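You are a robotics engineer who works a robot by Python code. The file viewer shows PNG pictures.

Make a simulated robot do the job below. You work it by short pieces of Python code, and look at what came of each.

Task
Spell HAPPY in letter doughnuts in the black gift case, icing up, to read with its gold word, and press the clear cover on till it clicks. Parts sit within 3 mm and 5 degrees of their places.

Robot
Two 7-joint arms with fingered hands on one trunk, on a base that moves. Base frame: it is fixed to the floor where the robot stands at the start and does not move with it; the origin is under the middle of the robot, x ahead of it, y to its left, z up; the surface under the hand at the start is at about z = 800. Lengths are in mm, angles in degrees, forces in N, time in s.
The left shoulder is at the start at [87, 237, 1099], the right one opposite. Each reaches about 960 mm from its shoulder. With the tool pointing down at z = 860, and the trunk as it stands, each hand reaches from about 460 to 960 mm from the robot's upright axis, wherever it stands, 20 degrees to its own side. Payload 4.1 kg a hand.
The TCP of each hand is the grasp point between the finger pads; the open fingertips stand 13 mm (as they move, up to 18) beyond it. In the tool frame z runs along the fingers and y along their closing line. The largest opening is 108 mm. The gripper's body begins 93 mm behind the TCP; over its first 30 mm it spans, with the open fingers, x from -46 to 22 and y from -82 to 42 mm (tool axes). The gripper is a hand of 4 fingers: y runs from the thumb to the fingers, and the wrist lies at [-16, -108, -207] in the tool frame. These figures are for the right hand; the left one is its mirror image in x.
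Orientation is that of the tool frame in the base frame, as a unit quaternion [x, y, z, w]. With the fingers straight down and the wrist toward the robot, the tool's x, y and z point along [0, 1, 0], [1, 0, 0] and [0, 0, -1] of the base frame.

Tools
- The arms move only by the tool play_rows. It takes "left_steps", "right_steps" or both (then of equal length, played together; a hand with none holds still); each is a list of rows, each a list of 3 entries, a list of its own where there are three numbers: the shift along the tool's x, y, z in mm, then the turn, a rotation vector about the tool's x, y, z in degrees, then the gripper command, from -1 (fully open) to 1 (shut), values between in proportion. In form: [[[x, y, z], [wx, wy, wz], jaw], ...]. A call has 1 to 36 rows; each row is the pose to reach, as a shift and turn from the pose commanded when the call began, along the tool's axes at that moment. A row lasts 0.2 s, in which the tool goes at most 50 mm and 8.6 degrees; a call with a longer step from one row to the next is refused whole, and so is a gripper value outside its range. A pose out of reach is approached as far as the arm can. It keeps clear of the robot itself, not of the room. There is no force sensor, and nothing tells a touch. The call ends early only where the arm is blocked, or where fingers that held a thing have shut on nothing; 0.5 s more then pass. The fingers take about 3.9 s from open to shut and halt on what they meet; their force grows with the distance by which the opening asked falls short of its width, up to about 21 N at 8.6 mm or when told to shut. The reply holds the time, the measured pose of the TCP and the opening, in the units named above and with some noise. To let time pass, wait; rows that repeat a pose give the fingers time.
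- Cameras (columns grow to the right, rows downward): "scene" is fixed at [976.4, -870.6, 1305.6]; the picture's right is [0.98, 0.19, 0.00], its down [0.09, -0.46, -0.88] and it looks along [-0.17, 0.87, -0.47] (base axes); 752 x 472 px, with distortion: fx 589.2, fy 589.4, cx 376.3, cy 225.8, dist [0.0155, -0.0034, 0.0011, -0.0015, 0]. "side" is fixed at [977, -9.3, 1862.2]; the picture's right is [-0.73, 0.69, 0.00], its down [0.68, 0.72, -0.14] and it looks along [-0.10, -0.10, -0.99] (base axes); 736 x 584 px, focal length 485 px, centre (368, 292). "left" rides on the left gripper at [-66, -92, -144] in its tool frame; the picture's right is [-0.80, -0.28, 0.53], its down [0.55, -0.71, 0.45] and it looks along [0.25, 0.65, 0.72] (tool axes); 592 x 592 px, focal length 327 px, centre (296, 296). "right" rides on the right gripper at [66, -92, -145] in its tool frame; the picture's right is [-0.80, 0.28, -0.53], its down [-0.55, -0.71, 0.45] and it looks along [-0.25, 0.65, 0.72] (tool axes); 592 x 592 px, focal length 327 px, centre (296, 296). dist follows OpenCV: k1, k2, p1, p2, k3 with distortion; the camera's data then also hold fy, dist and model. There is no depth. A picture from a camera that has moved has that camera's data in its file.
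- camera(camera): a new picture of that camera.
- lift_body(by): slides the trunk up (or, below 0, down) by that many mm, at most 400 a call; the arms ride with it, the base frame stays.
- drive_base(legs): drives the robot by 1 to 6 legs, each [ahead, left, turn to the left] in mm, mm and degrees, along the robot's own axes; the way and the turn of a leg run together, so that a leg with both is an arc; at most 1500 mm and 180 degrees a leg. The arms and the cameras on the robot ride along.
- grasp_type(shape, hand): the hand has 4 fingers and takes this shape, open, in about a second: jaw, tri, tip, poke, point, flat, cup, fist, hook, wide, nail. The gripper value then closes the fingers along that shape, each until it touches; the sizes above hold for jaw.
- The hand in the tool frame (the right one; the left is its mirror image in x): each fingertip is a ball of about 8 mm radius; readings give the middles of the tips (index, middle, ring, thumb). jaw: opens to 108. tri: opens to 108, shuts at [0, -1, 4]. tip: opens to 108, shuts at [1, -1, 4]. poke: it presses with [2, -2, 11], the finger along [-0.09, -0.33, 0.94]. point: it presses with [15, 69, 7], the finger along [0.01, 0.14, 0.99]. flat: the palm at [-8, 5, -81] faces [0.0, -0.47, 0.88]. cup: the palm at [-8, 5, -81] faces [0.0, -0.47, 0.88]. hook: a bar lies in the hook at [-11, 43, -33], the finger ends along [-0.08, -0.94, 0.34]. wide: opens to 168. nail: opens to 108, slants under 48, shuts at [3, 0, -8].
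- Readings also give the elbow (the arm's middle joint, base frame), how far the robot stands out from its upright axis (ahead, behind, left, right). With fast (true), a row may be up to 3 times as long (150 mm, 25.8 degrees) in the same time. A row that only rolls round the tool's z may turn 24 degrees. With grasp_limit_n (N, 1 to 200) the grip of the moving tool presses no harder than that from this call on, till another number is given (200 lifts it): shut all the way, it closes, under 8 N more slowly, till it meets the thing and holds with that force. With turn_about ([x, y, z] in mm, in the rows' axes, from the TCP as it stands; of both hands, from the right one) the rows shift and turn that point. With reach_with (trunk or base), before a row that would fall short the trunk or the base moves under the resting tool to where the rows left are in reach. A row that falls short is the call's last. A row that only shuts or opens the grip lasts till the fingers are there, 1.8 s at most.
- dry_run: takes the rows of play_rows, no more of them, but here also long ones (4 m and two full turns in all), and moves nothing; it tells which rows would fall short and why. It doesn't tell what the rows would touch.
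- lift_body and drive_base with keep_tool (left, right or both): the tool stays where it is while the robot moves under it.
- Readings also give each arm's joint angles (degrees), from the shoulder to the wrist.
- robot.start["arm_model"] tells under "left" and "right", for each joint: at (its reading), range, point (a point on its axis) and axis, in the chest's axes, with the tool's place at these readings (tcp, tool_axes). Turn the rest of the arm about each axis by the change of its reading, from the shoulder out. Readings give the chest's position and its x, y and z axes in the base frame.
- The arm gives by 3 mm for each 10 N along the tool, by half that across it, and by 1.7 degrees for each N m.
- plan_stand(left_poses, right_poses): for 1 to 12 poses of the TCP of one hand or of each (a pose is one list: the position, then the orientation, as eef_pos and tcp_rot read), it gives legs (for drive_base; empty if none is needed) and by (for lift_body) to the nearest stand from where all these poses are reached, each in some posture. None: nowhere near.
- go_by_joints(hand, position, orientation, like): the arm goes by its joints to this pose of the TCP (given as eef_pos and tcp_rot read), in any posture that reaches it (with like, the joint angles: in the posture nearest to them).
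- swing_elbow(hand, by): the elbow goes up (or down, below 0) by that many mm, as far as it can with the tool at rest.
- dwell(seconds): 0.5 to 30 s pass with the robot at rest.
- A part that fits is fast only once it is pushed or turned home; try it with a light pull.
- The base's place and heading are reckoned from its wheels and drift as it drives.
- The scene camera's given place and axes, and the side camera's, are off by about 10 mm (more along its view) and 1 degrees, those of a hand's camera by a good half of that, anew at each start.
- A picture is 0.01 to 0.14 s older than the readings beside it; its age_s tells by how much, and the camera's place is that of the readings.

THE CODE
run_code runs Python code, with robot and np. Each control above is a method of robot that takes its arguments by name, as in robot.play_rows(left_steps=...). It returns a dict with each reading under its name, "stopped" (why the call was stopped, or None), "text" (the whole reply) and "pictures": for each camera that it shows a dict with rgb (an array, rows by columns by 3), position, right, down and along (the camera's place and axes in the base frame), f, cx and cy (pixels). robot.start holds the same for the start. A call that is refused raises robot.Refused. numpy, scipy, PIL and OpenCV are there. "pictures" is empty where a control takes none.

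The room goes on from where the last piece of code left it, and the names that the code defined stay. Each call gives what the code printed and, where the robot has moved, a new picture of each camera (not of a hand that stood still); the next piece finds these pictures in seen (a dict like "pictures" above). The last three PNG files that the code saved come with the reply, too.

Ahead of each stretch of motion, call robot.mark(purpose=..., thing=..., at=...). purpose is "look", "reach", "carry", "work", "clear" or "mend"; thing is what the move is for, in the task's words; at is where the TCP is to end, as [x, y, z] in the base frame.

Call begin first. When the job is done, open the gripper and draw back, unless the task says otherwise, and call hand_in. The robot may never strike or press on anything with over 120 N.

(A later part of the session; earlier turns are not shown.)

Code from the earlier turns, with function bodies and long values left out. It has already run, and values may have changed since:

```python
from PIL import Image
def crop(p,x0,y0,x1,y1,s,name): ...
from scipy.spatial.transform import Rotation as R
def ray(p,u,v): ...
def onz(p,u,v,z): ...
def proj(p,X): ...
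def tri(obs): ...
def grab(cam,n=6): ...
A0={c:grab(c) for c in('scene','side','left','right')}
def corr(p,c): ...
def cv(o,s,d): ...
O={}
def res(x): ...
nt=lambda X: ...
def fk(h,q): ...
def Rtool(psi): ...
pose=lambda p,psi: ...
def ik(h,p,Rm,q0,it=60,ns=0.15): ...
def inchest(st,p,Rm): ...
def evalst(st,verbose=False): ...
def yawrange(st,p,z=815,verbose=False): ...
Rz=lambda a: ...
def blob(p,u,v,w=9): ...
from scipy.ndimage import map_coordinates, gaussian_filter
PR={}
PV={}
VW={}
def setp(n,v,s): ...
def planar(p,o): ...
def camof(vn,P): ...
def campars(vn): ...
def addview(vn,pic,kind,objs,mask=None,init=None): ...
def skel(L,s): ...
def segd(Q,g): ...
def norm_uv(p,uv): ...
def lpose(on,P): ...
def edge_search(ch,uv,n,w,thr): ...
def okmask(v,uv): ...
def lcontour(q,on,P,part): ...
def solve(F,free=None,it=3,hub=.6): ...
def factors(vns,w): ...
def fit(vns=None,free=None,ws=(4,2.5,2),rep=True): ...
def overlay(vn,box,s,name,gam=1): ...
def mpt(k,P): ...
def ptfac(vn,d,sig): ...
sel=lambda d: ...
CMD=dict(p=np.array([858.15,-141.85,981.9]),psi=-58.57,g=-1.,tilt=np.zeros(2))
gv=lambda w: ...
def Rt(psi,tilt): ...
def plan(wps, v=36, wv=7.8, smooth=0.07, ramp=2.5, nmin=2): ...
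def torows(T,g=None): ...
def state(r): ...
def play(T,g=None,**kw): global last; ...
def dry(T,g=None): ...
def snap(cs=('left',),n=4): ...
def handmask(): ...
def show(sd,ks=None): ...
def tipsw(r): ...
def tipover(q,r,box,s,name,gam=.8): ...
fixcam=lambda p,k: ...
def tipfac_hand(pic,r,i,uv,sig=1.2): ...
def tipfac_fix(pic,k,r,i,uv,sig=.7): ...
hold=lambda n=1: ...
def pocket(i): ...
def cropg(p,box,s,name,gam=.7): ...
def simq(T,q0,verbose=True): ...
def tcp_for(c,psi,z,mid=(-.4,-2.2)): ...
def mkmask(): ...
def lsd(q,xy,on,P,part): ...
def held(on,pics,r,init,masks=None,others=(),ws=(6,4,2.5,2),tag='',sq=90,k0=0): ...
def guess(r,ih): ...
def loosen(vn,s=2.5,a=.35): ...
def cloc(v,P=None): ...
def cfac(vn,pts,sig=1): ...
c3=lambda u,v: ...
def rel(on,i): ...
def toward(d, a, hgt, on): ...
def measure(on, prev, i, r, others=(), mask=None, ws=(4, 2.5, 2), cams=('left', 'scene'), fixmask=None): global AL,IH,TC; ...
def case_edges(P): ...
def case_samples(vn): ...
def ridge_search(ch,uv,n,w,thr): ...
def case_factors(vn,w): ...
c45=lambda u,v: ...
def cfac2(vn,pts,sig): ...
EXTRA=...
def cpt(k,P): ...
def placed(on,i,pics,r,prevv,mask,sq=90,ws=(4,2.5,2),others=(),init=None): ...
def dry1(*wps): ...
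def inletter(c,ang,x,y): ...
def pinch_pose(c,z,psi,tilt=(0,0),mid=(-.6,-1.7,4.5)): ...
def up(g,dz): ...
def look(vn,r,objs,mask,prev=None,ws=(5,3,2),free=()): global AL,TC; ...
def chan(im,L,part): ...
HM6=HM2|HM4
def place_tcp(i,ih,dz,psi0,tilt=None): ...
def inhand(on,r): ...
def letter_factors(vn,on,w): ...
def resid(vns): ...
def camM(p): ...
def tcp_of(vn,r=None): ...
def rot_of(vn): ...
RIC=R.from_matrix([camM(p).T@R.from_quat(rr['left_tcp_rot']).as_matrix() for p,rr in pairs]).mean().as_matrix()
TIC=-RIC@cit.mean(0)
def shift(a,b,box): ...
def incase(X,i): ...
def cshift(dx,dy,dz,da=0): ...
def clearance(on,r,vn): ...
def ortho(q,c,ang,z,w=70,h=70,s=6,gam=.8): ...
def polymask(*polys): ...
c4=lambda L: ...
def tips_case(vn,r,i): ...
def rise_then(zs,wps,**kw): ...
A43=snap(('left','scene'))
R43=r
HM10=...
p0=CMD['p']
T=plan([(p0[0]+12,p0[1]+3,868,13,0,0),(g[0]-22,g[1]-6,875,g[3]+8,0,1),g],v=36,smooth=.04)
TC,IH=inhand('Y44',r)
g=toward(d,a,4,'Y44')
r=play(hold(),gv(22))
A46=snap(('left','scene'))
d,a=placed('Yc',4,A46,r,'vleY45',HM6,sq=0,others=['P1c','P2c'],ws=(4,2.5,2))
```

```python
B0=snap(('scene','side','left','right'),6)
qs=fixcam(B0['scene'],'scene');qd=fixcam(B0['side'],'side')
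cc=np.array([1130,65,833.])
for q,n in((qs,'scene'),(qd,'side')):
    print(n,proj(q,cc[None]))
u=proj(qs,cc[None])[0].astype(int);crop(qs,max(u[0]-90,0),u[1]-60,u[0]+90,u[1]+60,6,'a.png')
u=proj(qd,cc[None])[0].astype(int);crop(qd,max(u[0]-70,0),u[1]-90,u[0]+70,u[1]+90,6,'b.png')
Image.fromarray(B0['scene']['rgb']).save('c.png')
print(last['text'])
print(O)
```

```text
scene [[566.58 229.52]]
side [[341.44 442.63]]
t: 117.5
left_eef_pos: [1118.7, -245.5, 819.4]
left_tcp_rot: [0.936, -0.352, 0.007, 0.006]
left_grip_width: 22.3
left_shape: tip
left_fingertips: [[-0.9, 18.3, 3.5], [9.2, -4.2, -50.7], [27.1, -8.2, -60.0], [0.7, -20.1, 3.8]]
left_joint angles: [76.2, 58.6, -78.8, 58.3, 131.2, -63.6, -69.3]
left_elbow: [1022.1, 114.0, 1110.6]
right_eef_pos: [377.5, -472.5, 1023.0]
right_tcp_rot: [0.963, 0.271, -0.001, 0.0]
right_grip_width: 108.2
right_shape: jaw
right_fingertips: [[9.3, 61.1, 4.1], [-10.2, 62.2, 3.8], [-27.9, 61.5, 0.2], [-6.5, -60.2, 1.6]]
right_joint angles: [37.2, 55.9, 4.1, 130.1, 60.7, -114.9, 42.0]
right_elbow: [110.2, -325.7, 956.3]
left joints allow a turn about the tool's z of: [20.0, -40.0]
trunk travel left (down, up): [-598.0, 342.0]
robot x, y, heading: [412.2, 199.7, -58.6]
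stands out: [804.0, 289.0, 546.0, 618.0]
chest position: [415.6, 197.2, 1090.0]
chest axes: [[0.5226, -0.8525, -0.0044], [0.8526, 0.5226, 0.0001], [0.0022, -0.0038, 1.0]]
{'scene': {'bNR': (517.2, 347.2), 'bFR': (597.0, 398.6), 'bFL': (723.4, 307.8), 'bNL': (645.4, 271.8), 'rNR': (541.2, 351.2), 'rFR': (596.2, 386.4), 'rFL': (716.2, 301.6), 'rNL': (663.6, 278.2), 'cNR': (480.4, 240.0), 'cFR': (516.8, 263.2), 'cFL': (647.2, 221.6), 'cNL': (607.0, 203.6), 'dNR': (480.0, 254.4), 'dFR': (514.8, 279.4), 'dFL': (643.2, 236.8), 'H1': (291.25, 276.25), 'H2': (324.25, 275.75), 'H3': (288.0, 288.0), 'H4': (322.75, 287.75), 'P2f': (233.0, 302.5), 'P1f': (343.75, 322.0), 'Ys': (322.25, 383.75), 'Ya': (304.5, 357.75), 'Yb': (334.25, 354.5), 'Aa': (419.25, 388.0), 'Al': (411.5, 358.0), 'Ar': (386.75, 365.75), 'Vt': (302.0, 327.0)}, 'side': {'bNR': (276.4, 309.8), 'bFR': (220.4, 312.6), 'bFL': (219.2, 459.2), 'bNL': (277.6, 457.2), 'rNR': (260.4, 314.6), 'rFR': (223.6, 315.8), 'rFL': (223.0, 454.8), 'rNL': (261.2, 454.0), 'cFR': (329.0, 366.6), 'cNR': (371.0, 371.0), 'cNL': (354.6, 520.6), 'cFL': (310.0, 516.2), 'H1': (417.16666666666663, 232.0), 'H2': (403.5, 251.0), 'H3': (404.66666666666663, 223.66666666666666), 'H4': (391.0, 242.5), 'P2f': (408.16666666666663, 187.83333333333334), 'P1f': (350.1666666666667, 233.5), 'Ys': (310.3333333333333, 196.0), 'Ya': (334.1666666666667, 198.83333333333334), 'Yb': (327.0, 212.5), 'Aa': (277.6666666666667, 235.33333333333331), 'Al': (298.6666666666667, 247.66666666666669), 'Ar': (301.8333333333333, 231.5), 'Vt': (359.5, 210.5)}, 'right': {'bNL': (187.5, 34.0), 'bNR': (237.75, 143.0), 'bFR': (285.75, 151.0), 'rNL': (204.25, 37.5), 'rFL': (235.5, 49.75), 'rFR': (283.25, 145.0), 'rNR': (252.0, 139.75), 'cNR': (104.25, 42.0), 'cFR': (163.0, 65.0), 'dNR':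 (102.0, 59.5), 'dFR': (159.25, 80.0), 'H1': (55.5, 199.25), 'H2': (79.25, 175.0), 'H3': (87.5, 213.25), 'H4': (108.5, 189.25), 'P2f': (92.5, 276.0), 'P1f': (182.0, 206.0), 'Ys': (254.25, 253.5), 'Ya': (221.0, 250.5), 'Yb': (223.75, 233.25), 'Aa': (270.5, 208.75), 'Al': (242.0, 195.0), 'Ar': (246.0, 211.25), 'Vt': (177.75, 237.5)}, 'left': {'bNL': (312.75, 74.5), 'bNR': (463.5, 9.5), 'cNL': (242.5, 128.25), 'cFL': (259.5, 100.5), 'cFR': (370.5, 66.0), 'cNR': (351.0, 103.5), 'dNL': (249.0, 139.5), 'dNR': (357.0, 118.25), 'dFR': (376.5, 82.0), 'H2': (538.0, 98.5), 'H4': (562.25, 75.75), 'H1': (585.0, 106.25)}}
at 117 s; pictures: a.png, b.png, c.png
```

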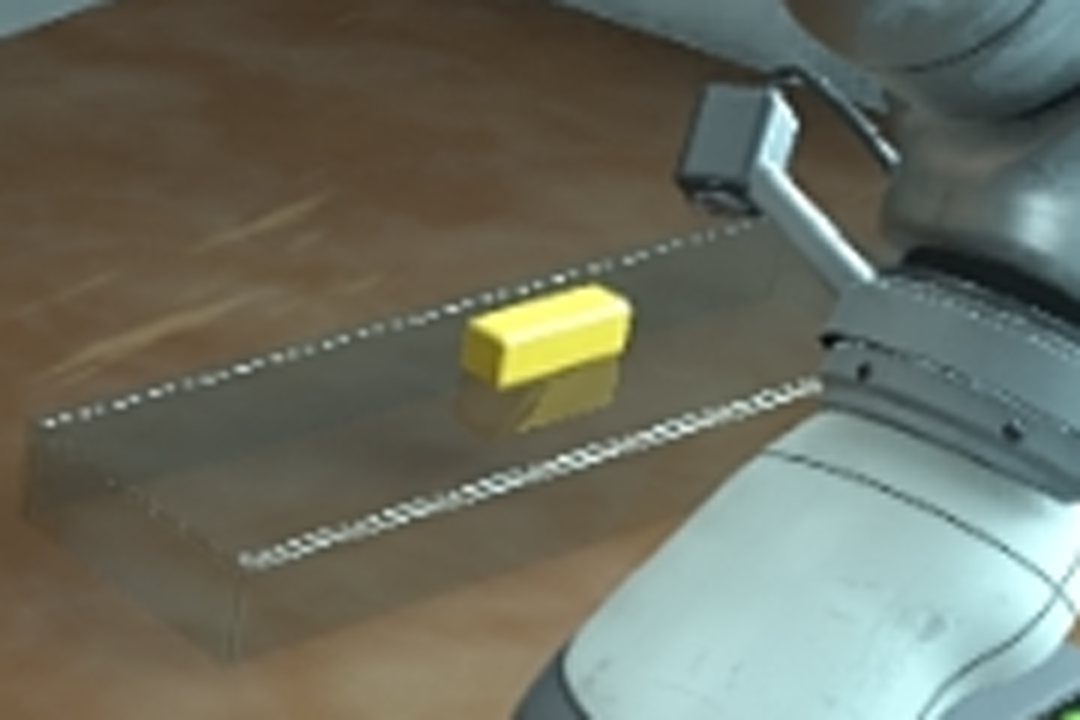

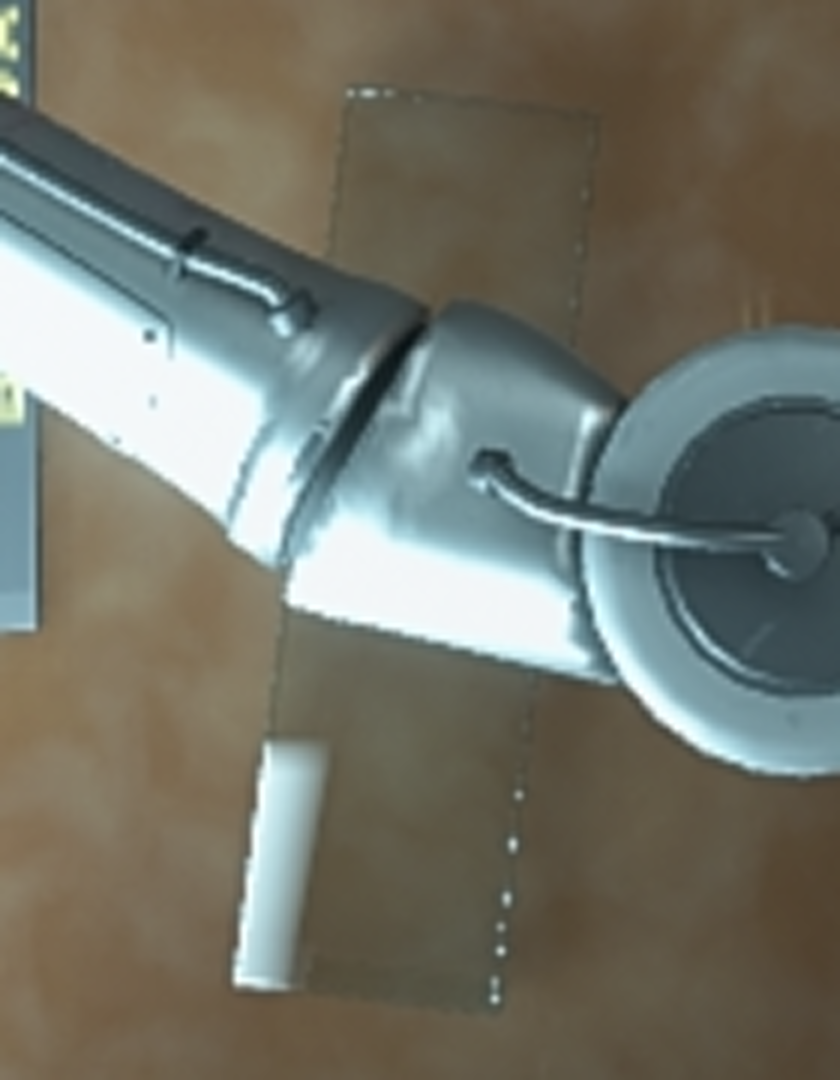

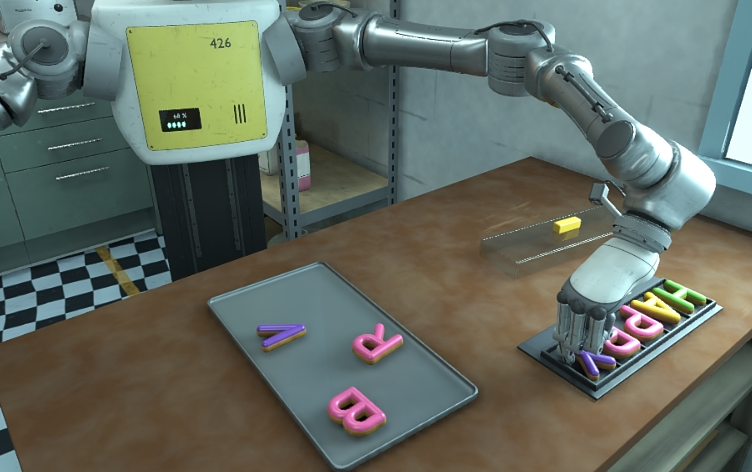

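```python
qs0=fixcam(A0['scene'],'scene');qd0=fixcam(A0['side'],'side')
crop(qs0,470,190,660,290,6,'a.png');crop(qd0,295,355,385,535,6,'b.png')
a=cropg(qs,(545,208,590,244),14,None,1);b=cropg(qd0,(320,424,365,460),14,None,1)
Image.fromarray(np.hstack([a,b])).save('c.png')
```

```text
at 117 s; pictures: a.png, b.png, c.png
```

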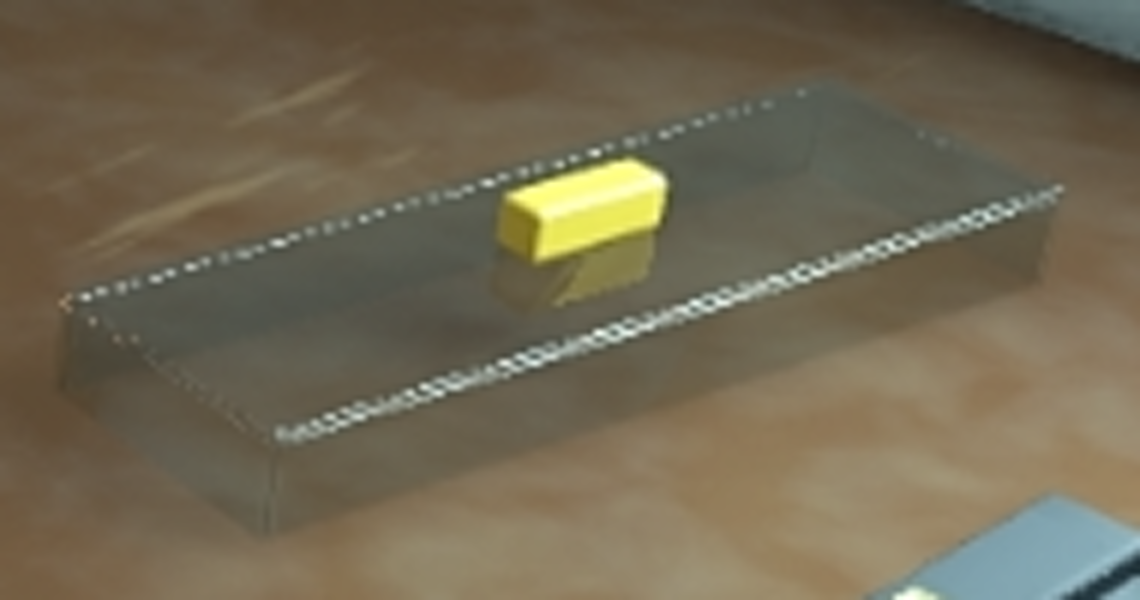

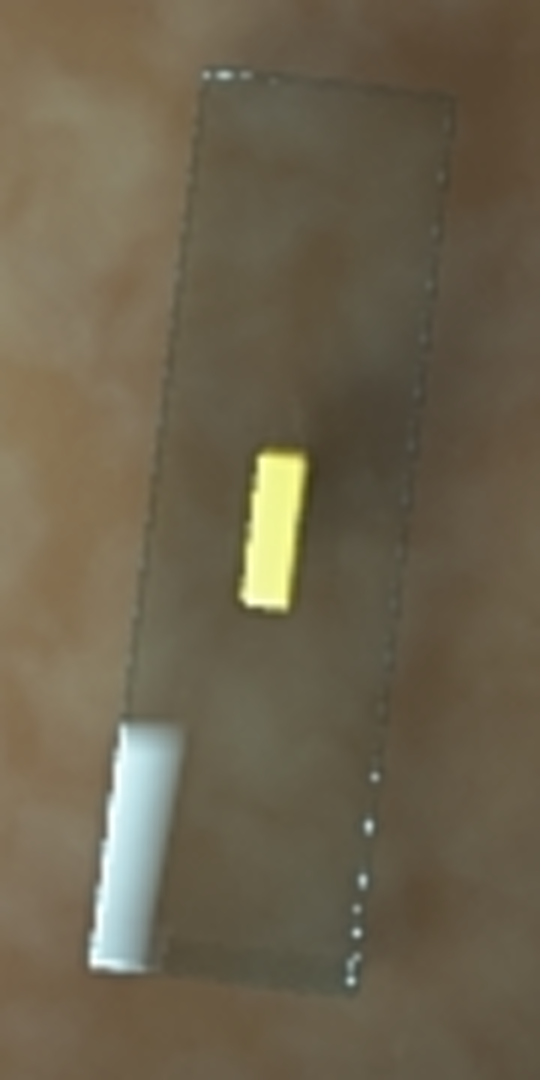

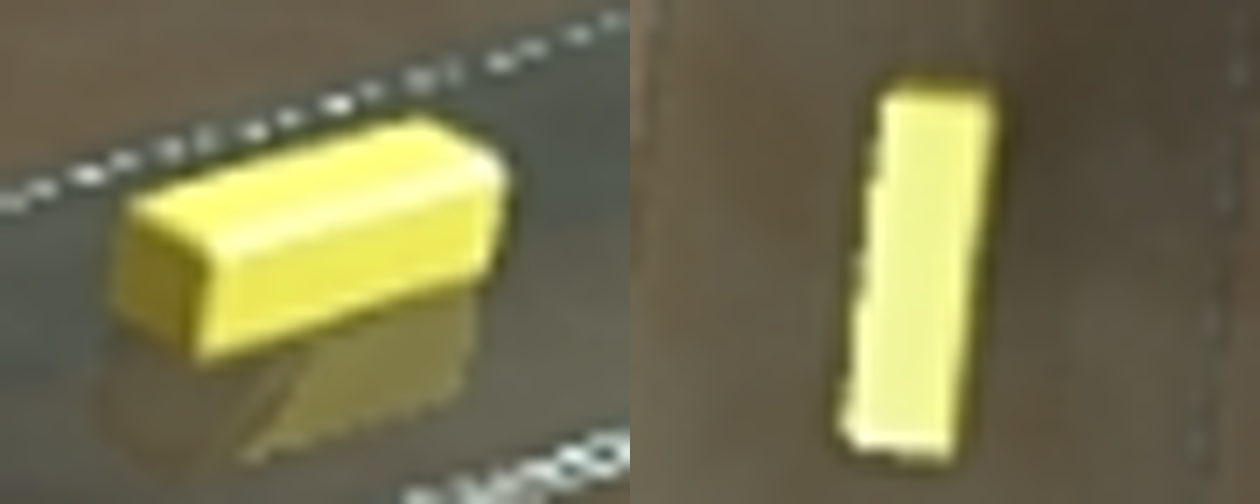

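```python
KO={'scene':{'kNR':(553.7,222.5),'kFR':(560.2,226.4),'kFL':(581.6,219.8),'kNL':(575,216),'jNR':(553,230.3),'jFR':(559.3,233.9),'jFL':(580,227.4)},
    'side':{'kFR':(337.9,430.1),'kNR':(346.4,430.4),'kNL':(343.4,457.2),'kFL':(334.9,456.1)}}
for c in KO: KO[c].update({k:v for k,v in O[c].items() if k[0] in 'cd'})
# cover pose: x,y,updir,z of its lower edge,tilt x,tilt y ; dims: half length, half width, height, knob half length, half width, height
setp('cov',[1130,65,-50.6,802.7,0,0],[10,10,5,2,.01,.01]);setp('kdim',[148.5,44,30,27,9,18],[4,3,3,4,3,4])
def kpose(on,P):
    v=P[on];return v[[0,1,3]],Rz(v[2]-90)@R.from_rotvec(np.radians([v[4],v[5],0])).as_matrix()
def kpt(k,P,on='cov'):
    L,W,Hh,l,w,h=P['kdim'][:6];sx=1 if k[2]=='R' else -1;sy=1 if k[1]=='F' else -1
    v={'c':[sx*L,sy*W,Hh],'d':[sx*L,sy*W,0],'k':[sx*l,sy*w,Hh+h],'j':[sx*l,sy*w,Hh]}[k[0]]
    t,M=kpose(on,P);return t+M@v
def kfac(vn,d,sig,on='cov'):
    ks=list(d);uv=np.array([d[k] for k in ks])
    return (lambda P:((proj(camof(vn,P),[kpt(k,P,on) for k in ks])-uv)/sig).ravel(),campars(vn)+[on,'kdim'],(vn,'kpts',''))
KF=[kfac('sc0',KO['scene'],.5),kfac('si0',KO['side'],.5)]
sd=solve(KF,['cov','kdim'],it=8,hub=2)
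print(PV['cov'],PV['kdim'],sd)
for f in KF: print(f[0](PV).reshape(-1,2).T*.5)
print(robot.start['arm_model']['left'])
T0,T1=rise_then([3,10,20,30],[(1125,-225,900,-118,0,0),(1135,-60,930,-65,0,0),(1130,65,905,-50.6,0,0),(1130,65,850,-50.6,0,0)])
Q=simq(np.vstack([T0,T1]),last['left_joint angles']);print(np.c_[np.vstack([T0,T1])[:,:4],Q].round(0))
```

```text
[1129.49   63.79  -50.5   802.67    0.     -0.  ] [147.72  44.58  30.53  24.81   7.97  16.57] {'cov': array([0.21, 0.39, 0.13, 0.58, 0.01, 0.01]), 'kdim': array([0.37, 0.33, 0.69, 0.34, 0.33, 0.64])}
[[-0.2   0.09  0.37  0.04 -0.84 -0.41  0.42  0.75 -0.12 -0.04  0.34 -0.31 -0.23  0.34]
 [-0.08 -0.15  0.01  0.14  0.75  1.06  0.99 -1.42 -0.27 -0.26 -1.27  0.01  0.18 -0.22]]
[[ 0.36 -0.26 -0.12  0.45 -0.84 -0.24  0.23  0.38]
 [ 0.11  0.7  -0.6  -0.39  0.04  0.33  0.24 -0.46]]
{'at': [51.46, 52.46, -28.05, 144.31, 56.68, -115.32, 75.18], 'range': [[-66.0, 170.0], [-23.0, 147.0], [-147.0, 147.0], [2.0, 144.0], [-164.0, 164.0], [-115.0, 115.0], [-172.0, 172.0]], 'point': [[66.0, 166.2, 0.5], [83.0, 237.4, 8.3], [156.5, 318.0, -27.7], [352.0, 489.7, -99.4], [375.2, 396.9, -44.5], [408.3, 217.5, 101.6], [441.7, 217.5, 57.9]], 'axis': [[0.0011, -0.9555, -0.295], [0.6203, -0.2308, 0.7496], [-0.6398, -0.7018, 0.3133], [0.1089, -0.4863, -0.867], [0.0757, 0.8737, -0.4805], [-0.7684, -0.256, -0.5865], [-0.6068, 0.0002, 0.7949]], 'slides': [False, False, False, False, False, False, False], 'tcp': [517.8, 201.2, -104.7], 'tool_axes': [[0.0, 1.0, -0.0003], [1.0, 0.0, 0.0062], [0.0062, -0.0003, -1.0]]}
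[[1118. -245.  822. -131.   76.   58.  -79.   57.  131.  -64.  -69. 1019.  109. 1109.    0.]
 [1118. -245.  829. -131.   77.   58.  -79.   57.  131.  -64.  -69. 1019.  110. 1113.    0.]
 [1118. -245.  839. -131.   78.   59.  -79.   58.  131.  -65.  -68. 1020.  112. 1118.    0.]
 [1118. -245.  849. -131.   78.   59.  -79.   58.  131.  -66.  -68. 1020.  113. 1123.    0.]
 [1119. -243.  855. -129.   79.   60.  -79.   60.  131.  -65.  -66. 1022.  119. 1128.    0.]
 [1121. -235.  870. -125.   80.   64.  -81.   64.  131.  -61.  -60. 1027.  137. 1141.    0.]
 [1124. -220.  891. -118.   82.   69.  -84.   72.  129.  -56.  -50. 1032.  167. 1162.    0.]
 [1126. -200.  902. -110.   84.   74.  -87.   80.  127.  -50.  -40. 1034.  198. 1179.    0.]
 [1128. -178.  908. -103.   87.   79.  -92.   88.  122.  -44.  -30. 1034.  229. 1194.    0.]
 [1129. -156.  913.  -96.   90.   84.  -96.   95.  116.  -39.  -18. 1031.  258. 1207.    0.]
 [1131. -133.  917.  -88.   92.   88. -101.  101.  107.  -36.   -4. 1026.  285. 1217.    0.]
 [1132. -110.  921.  -81.   95.   92. -105.  107.   97.  -34.   10. 1020.  311. 1223.    0.]
 [1133.  -86.  924.  -74.   96.   96. -108.  112.   87.  -34.   24. 1014.  337. 1224.    0.]
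 [1134.  -57.  926.  -67.   96.  100. -109.  117.   78.  -36.   36. 1006.  366. 1223.    0.]
 [1133.  -23.  922.  -61.   95.  105. -110.  121.   71.  -38.   44.  995.  395. 1220.    0.]
 [1132.   10.  915.  -57.   94.  109. -111.  124.   67.  -38.   49.  982.  423. 1216.    0.]
 [1131.   41.  903.  -53.   92.  113. -112.  127.   61.  -38.   53.  969.  446. 1214.    0.]
 [1130.   60.  877.  -51.   89.  114. -116.  127.   53.  -34.   60.  965.  453. 1211.    0.]
 [1130.   64.  857.  -51.   87.  113. -118.  127.   47.  -32.   65.  968.  449. 1210.    0.]
 [1130.   65.  850.  -51.   87.  113. -119.  126.   45.  -31.   67.  970.  447. 1209.    0.]]
at 117 s; pictures: none, as the robot has not moved
```

```python
def simcam(t):
    M=Rt(t[3],t[4:]);Mc=M@RIC.T;q=dict(B0['left']);q['right'],q['down'],q['along']=Mc.T;q['position']=t[:3]-Mc@TIC;return q
for t in T1:
    q=simcam(t);print(t[:4].round(0),q['position'].round(0),[tuple(proj(q,pocket(i)+[0,0,15])[0].round().astype(int).tolist()) for i in range(5)],proj(q,[1129.5,63.8,845])[0].round())
Image.fromarray(B0['left']['rgb']).save('a.png')
```

```text
[1119. -243.  855. -129.] [1124. -130.  998.] [(626, 1428), (462, 885), (385, 630), (340, 481), (311, 384)] [-3092. -1387.]
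[1121. -235.  870. -125.] [1118. -122. 1014.] [(501, 1173), (415, 805), (367, 601), (336, 471), (315, 381)] [-8847. -5397.]
[1124. -220.  891. -118.] [1108. -109. 1035.] [(386, 940), (359, 710), (340, 558), (328, 451), (318, 371)] [4585. 3923.]
[1126. -200.  902. -110.] [1096.  -93. 1047.] [(314, 799), (315, 636), (315, 517), (315, 426), (315, 354)] [1836. 1998.]
[1128. -178.  908. -103.] [1085.  -75. 1053.] [(267, 695), (282, 573), (295, 476), (304, 398), (313, 333)] [1102. 1445.]
[1129. -156.  913.  -96.] [1073.  -59. 1057.] [(240, 611), (263, 517), (283, 437), (300, 369), (314, 311)] [ 762. 1149.]
[1131. -133.  917.  -88.] [1063.  -44. 1061.] [(227, 543), (254, 467), (279, 401), (301, 341), (320, 288)] [579. 958.]
[1132. -110.  921.  -81.] [1053.  -31. 1065.] [(223, 486), (254, 424), (282, 367), (308, 314), (332, 265)] [472. 822.]
[1133.  -86.  924.  -74.] [1045.  -17. 1069.] [(227, 435), (259, 384), (289, 334), (319, 287), (347, 242)] [409. 719.]
[1134.  -57.  926.  -67.] [1038.    1. 1070.] [(234, 386), (268, 342), (301, 299), (333, 257), (366, 215)] [369. 625.]
[1133.  -23.  922.  -61.] [1032.   25. 1066.] [(243, 341), (277, 302), (312, 263), (346, 224), (382, 184)] [349. 545.]
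[1132.   10.  915.  -57.] [1028.   50. 1060.] [(251, 302), (286, 266), (322, 229), (358, 191), (396, 153)] [341. 480.]
[1131.   41.  903.  -53.] [1024.   75. 1048.] [(258, 265), (294, 231), (331, 194), (370, 157), (411, 118)] [336. 424.]
[1130.   60.  877.  -51.] [1022.   90. 1021.] [(253, 233), (291, 197), (331, 160), (373, 120), (417, 79)] [321. 384.]
[1130.   64.  857.  -51.] [1022.   93. 1001.] [(243, 218), (283, 181), (324, 141), (368, 100), (414, 56)] [306. 368.]
[1130.   65.  850.  -51.] [1022.   94.  994.] [(239, 213), (279, 175), (322, 135), (366, 93), (413, 48)] [301. 364.]
at 117 s; pictures: a.png
```

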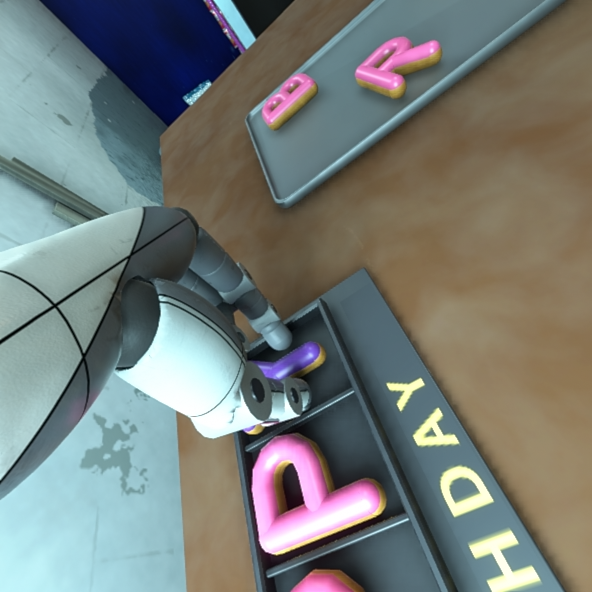

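```python
CMD['p']=np.array([1118.4,-245.45,819.35])
T0,T1=rise_then([3,10,21,34],[(1124,-222,888,-120,0,0),(1135,-143,900,-93,0,0)],ramp=1.8)
T=np.vstack([T0,T1]);print(T.round(1))
q=simcam(T[-1]);print([tuple(proj(q,pocket(i)+[0,0,15])[0].round().astype(int).tolist()) for i in range(5)])
robot.mark(purpose='clear',thing='letter Y doughnut',at=T[-1][:3].round(1).tolist())
r=play(T)
B1=snap(('left','scene','side'),6)
crop(B1['left'],150,250,450,592,3,'a.png');crop(B1['scene'],500,250,740,410,5,'b.png')
```

```text
[[1118.4 -245.4  822.4 -130.8    0.     1. ]
 [1118.4 -245.4  829.4 -130.8    0.     1. ]
 [1118.4 -245.4  840.4 -130.8    0.     1. ]
 [1118.4 -245.4  853.4 -130.8    0.     1. ]
 [1119.4 -241.1  859.8 -128.8    0.     0.8]
 [1122.5 -227.9  878.6 -122.8    0.     0.3]
 [1125.8 -208.9  889.9 -115.5    0.     0. ]
 [1128.8 -187.7  893.2 -108.3    0.     0. ]
 [1131.7 -166.5  896.4 -101.     0.     0. ]
 [1134.2 -148.9  899.1  -95.     0.     0. ]
 [1135.  -143.   900.   -93.     0.     0. ]]
[(224, 577), (251, 488), (274, 412), (294, 347), (311, 289)]
t 120.0 stopped None | pos [1134.2, -140.4, 900.6] err [-0.8  2.6  0.6] psi -93.2 roterr [-0.11  0.    0.21]
  w 22.3 tips [[-0.9, 18.3, 3.5], [0.7, -20.1, 3.8]] q [90.2, 85.7, -99.4, 97.9, 113.4, -36.1, -14.4] elbow [1028.7, 274.8, 1208.7] chest z 1090.3
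at 120 s; pictures: scene, left, side, a.png, b.png
```

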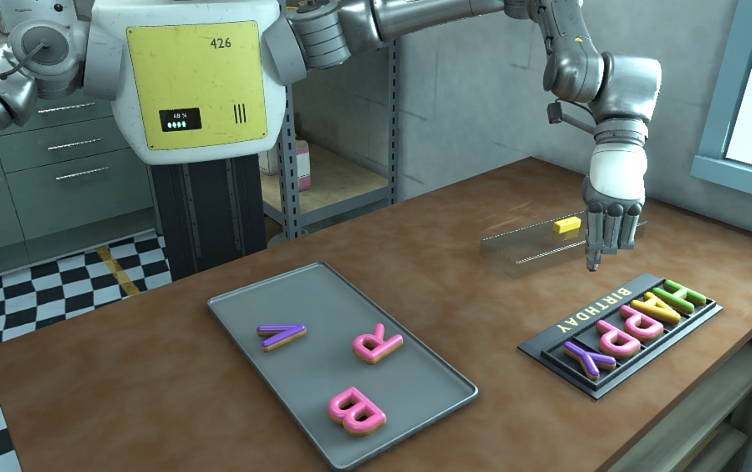

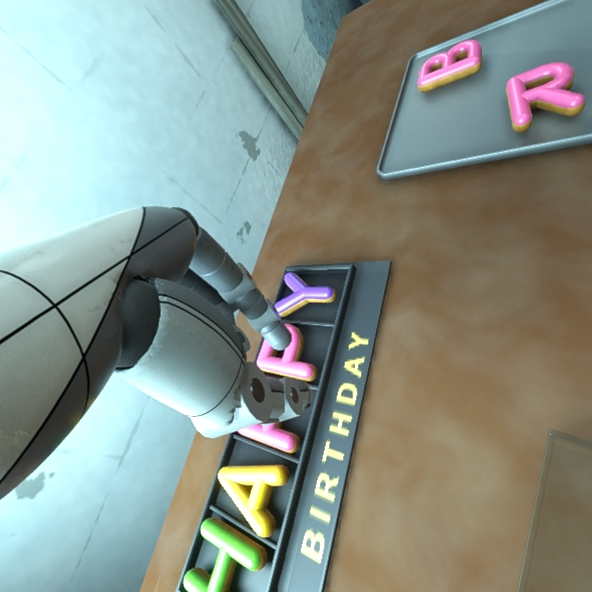

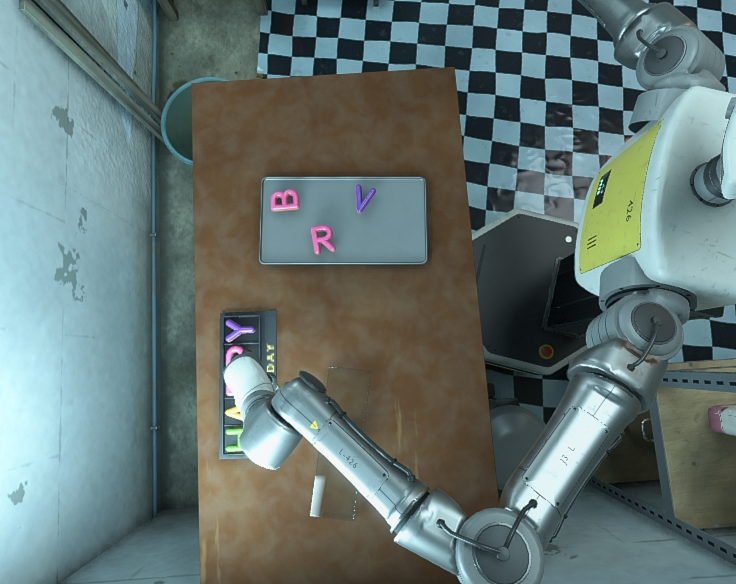

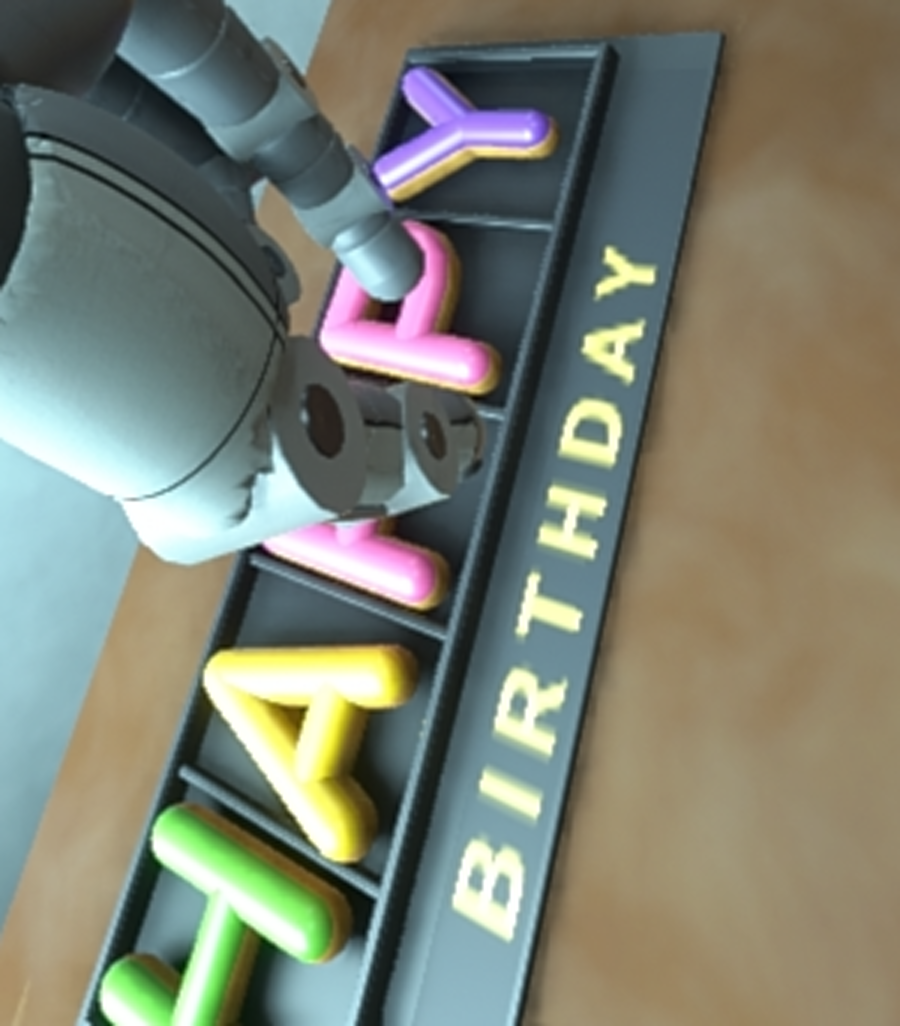

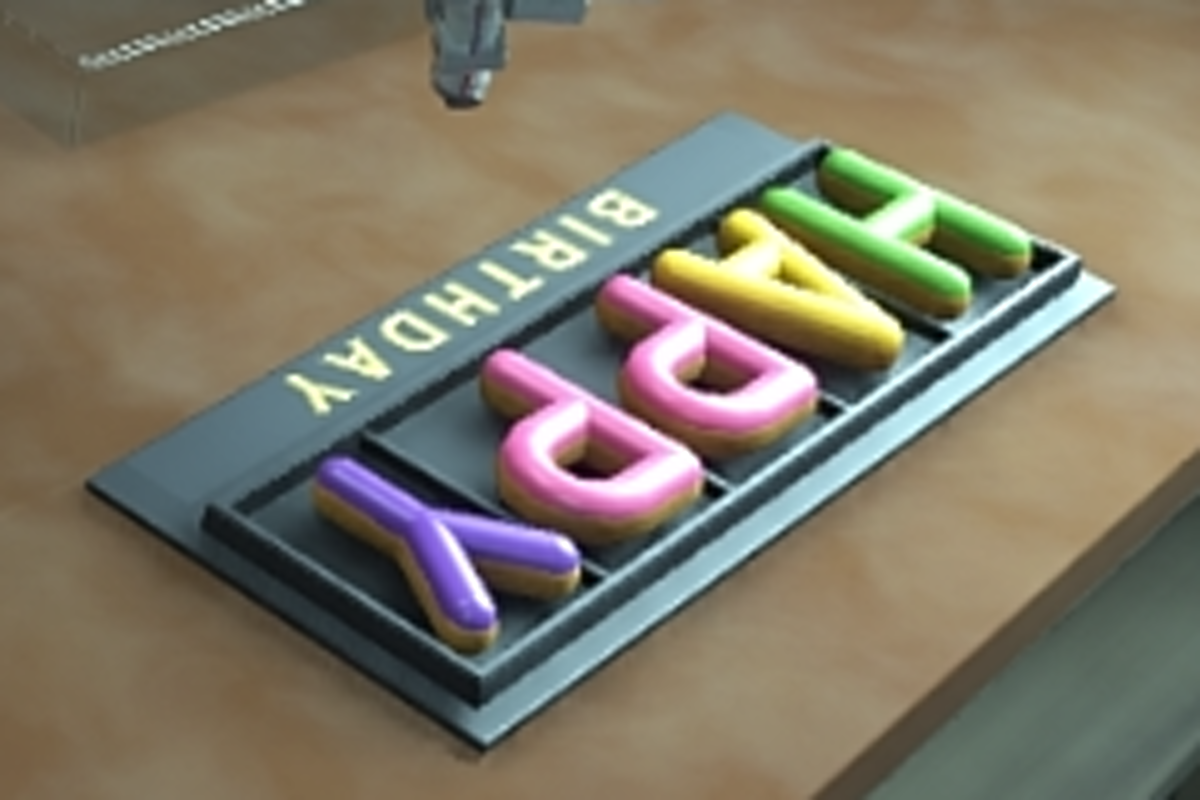

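```python
LET=['Hc','Ac','P2c','P1c','Yc']
HM11=polymask([(0,240),(140,200),(190,203),(250,265),(282,315),(296,340),(290,354),(272,354),(255,335),(253,358),(280,372),(304,374),(316,392),(308,418),(285,426),(255,430),(215,443),(198,438),(178,418),(118,385),(60,450),(0,505)])
SV={k:v.copy() for k,v in PV.items()}
addview('l50',B1['left'],'left',['case']+LET,HM11);loosen('l50',2.5,.3)
addview('sc50',B1['scene'],'scene',['case']+LET)
VW['l50']['objs']=['case'];VW['l50']['occ']=LET
sd=fit(['l50'],['vl50'],ws=(4,2.5,2));print(PV['vl50'],sd,'tcp',tcp_of('l50'),r['left_eef_pos'])
VW['l50']['objs']=['case']+LET
sd=fit(['l50'],['vl50']+LET,ws=(3,2.5,2))
for i,on in enumerate(LET): rel(on,i)
overlay('l50',(150,250,450,592),4,'a.png')
print('scene only (case free)')
sv2={k:v.copy() for k,v in PV.items()}
E0=EXTRA;EXTRA=[]
PR['case']=(PV['case'].copy(),np.array([5,5,2,.01]))
sd=fit(['sc50'],['case']+LET,ws=(2,1.5,1.5));print(PV['case'])
for i,on in enumerate(LET): rel(on,i)
overlay('sc50',(500,250,740,410),5,'b.png')
PV.update(sv2)
q=camof('l50',PV);Image.fromarray(np.vstack([ortho(q,pocket(2),PV['case'][2],z,160,45,4) for z in (810.5,817)])).save('c.png')
```

```text
l50/case:494:0.28
[ 0.77 -1.61 -0.42 -0.34 -0.06  0.05] {'vl50': array([0.64, 0.8 , 0.26, 0.14, 0.12, 0.05])} tcp [1133.88 -142.59  900.3 ] [1134.2, -140.4, 900.6]
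l50/case:494:0.28 l50/Hci:162:0.17 l50/Aci:104:0.16 l50/P2ci:37:0.11 l50/P1ci:106:0.16 l50/Yci:137:0.18
Hc vs pocket 0 right,up,height [0.13 1.12 0.45] angle 0.6 tilt []
Ac vs pocket 1 right,up,height [-1.57  0.95  0.45] angle -1.3 tilt []
P2c vs pocket 2 right,up,height [-0.02 -1.28  0.45] angle -0.6 tilt []
P1c vs pocket 3 right,up,height [0.59 0.25 0.45] angle -0.8 tilt []
Yc vs pocket 4 right,up,height [0.14 1.12 0.45] angle -0.1 tilt []
scene only (case free)
sc50/case:546:0.13 sc50/Hci:83:0.13 sc50/Aci:56:0.15 sc50/P2ci:68:0.13 sc50/P1ci:72:0.14 sc50/Yci:66:0.22
[1201.03 -167.21  -42.08  804.9 ]
Hc vs pocket 0 right,up,height [-2.18  0.63  0.45] angle -1.0 tilt []
Ac vs pocket 1 right,up,height [-4.34  0.78  0.45] angle -2.7 tilt []
P2c vs pocket 2 right,up,height [-1.6  -0.56  0.45] angle 0.2 tilt []
P1c vs pocket 3 right,up,height [-0.8   0.17  0.45] angle -1.0 tilt []
Yc vs pocket 4 right,up,height [-0.61  0.93  0.45] angle 0.2 tilt []
at 120 s; pictures: a.png, b.png, c.png
```

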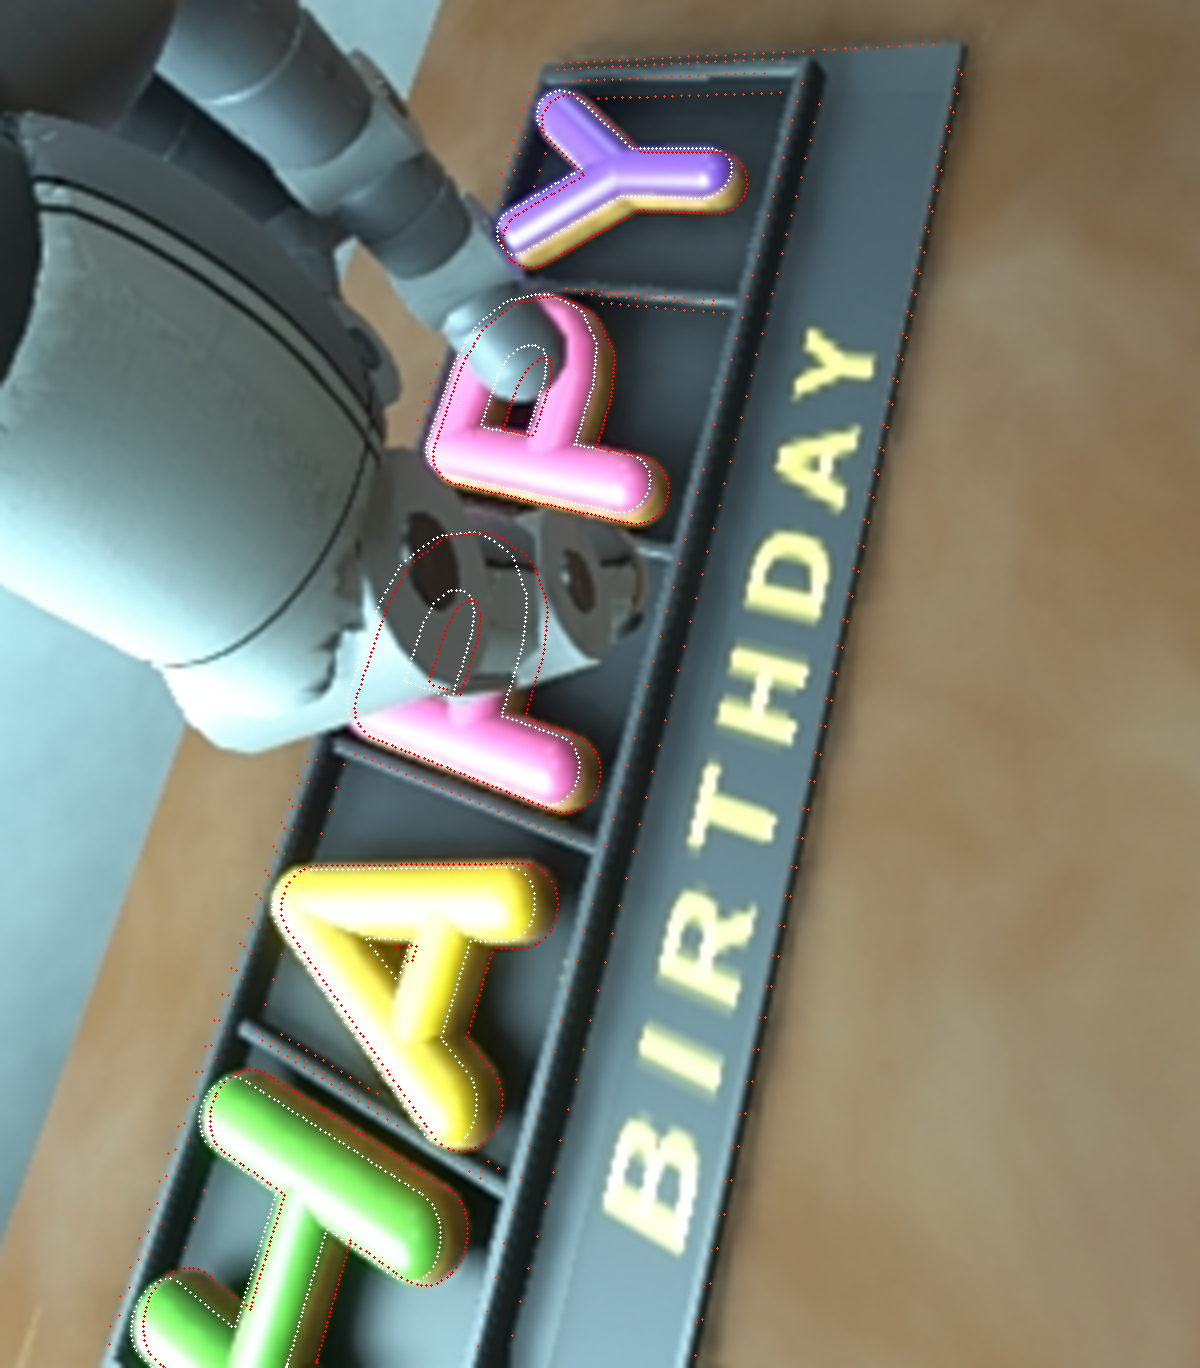

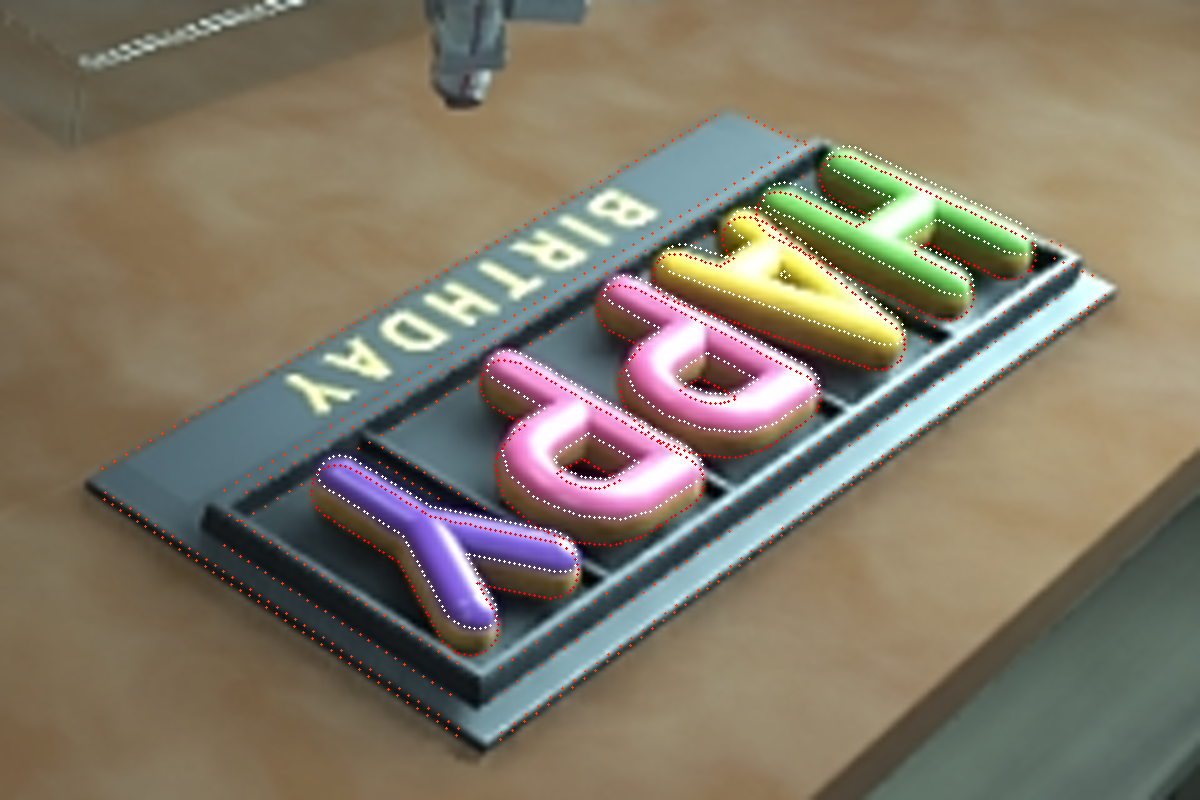

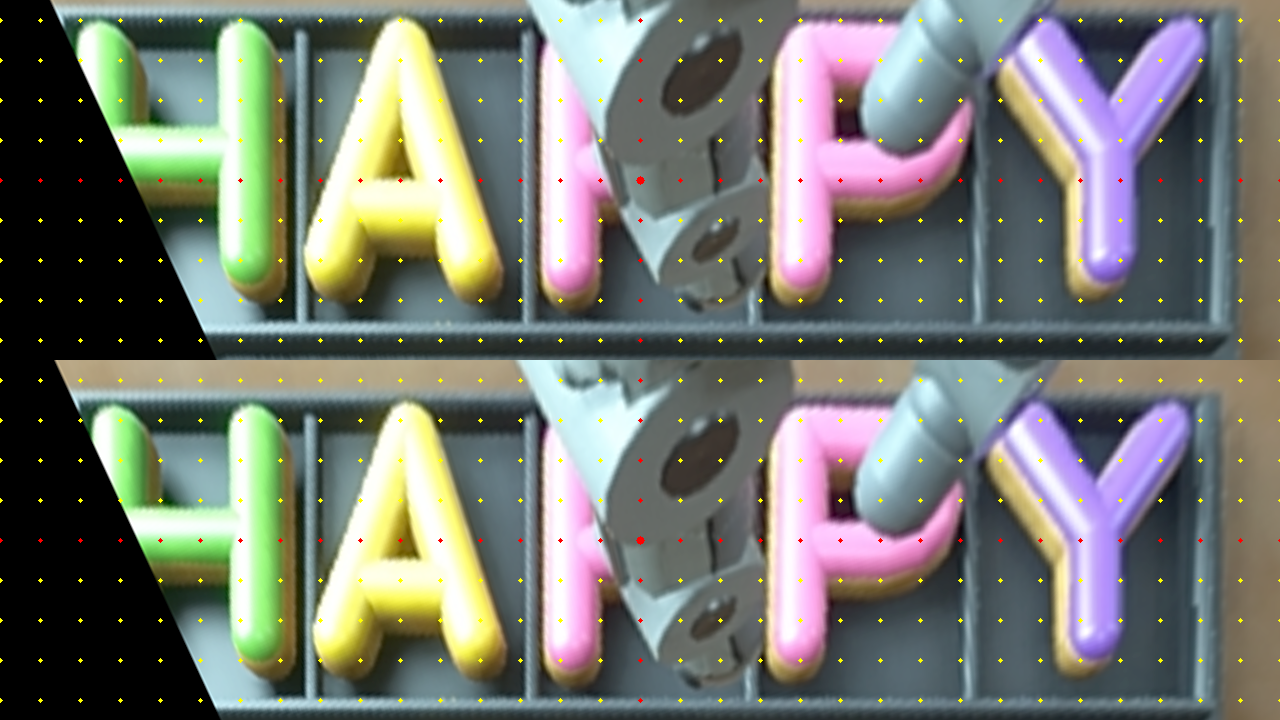

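```python
pl=grab('left',24);q=camof('l50',PV);q['rgb']=pl['rgb']
print('cam in pocket1 axes',incase(q['position'],1))
ims=[ortho(q,pocket(1),PV['case'][2],z,36,48,10,gam=.7) for z in (810.5,817)]
Image.fromarray(np.hstack(ims)).save('a.png')
def prof(q,i,y0,y1,z,xs):
    X,Y=np.meshgrid(xs,np.arange(y0,y1,.25));W=np.c_[X.ravel(),Y.ravel(),0*X.ravel()]@Rz(PV['case'][2]-90).T+[*pocket(i)[:2],z]
    uv=proj(q,W)-.5
    return np.array([map_coordinates(q['rgb'][...,c].astype(float),[uv[:,1],uv[:,0]],order=3).reshape(X.shape).mean(0) for c in range(3)]).T
xs=np.arange(-34,-22,.4);print(np.c_[xs,prof(q,1,5,25,810.5,xs)[:,1],prof(q,1,-35,-31,810.5,xs)[:,1],xs+56.5,prof(q,1,5,25,810.5,xs+56.5)[:,1],prof(q,1,-35,-31,810.5,xs+56.5)[:,1]].round(1))
```

```text
cam in pocket1 axes [  53.71 -182.48  243.08]
[[-34.   79.7  26.3  22.5  98.9  30.4]
 [-33.6  79.7  27.2  22.9  98.6  30.5]
 [-33.2  82.3  27.   23.3  98.3  31.4]
 [-32.8  83.4  26.1  23.7  97.9  32.6]
 [-32.4  75.1  26.3  24.1  97.4  33.7]
 [-32.   57.5  26.4  24.5  96.8  34.3]
 [-31.6  42.9  26.1  24.9  96.6  34.3]
 [-31.2  38.1  26.4  25.3  96.3  34.4]
 [-30.8  37.3  27.   25.7  95.   33.8]
 [-30.4  35.1  23.1  26.1  92.9  31.4]
 [-30.   41.9  23.7  26.5  94.4  35.3]
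 [-29.6  70.9  56.7  26.9 107.6  57.8]
 [-29.2 116.2 122.   27.3 133.7 102. ]
 [-28.8 150.3 182.4  27.7 154.3 146.3]
 [-28.4 152.6 193.5  28.1 150.  154.5]
 [-28.  139.2 174.8  28.5 129.5 130.5]
 [-27.6 125.1 160.6  28.9 112.7 109. ]
 [-27.2 104.3 132.   29.3 101.5  97. ]
 [-26.8  79.   91.   29.7  87.   83.1]
 [-26.4  56.   56.7  30.1  65.1  65.6]
 [-26.   39.7  36.3  30.5  42.5  49.4]
 [-25.6  35.4  31.5  30.9  38.2  38.6]
 [-25.2  45.1  38.8  31.3  67.4  33.7]
 [-24.8  63.5  58.3  31.7 125.8  33.7]
 [-24.4  78.4  78.4  32.1 190.5  36. ]
 [-24.   83.7  85.9  32.5 231.4  37.5]
 [-23.6  84.9  86.8  32.9 238.5  38.4]
 [-23.2  86.7  87.9  33.3 232.   40.5]
 [-22.8  89.8  89.4  33.7 231.6  43.6]
 [-22.4  94.3  92.2  34.1 238.7  46.4]]
at 120 s; pictures: a.png
```

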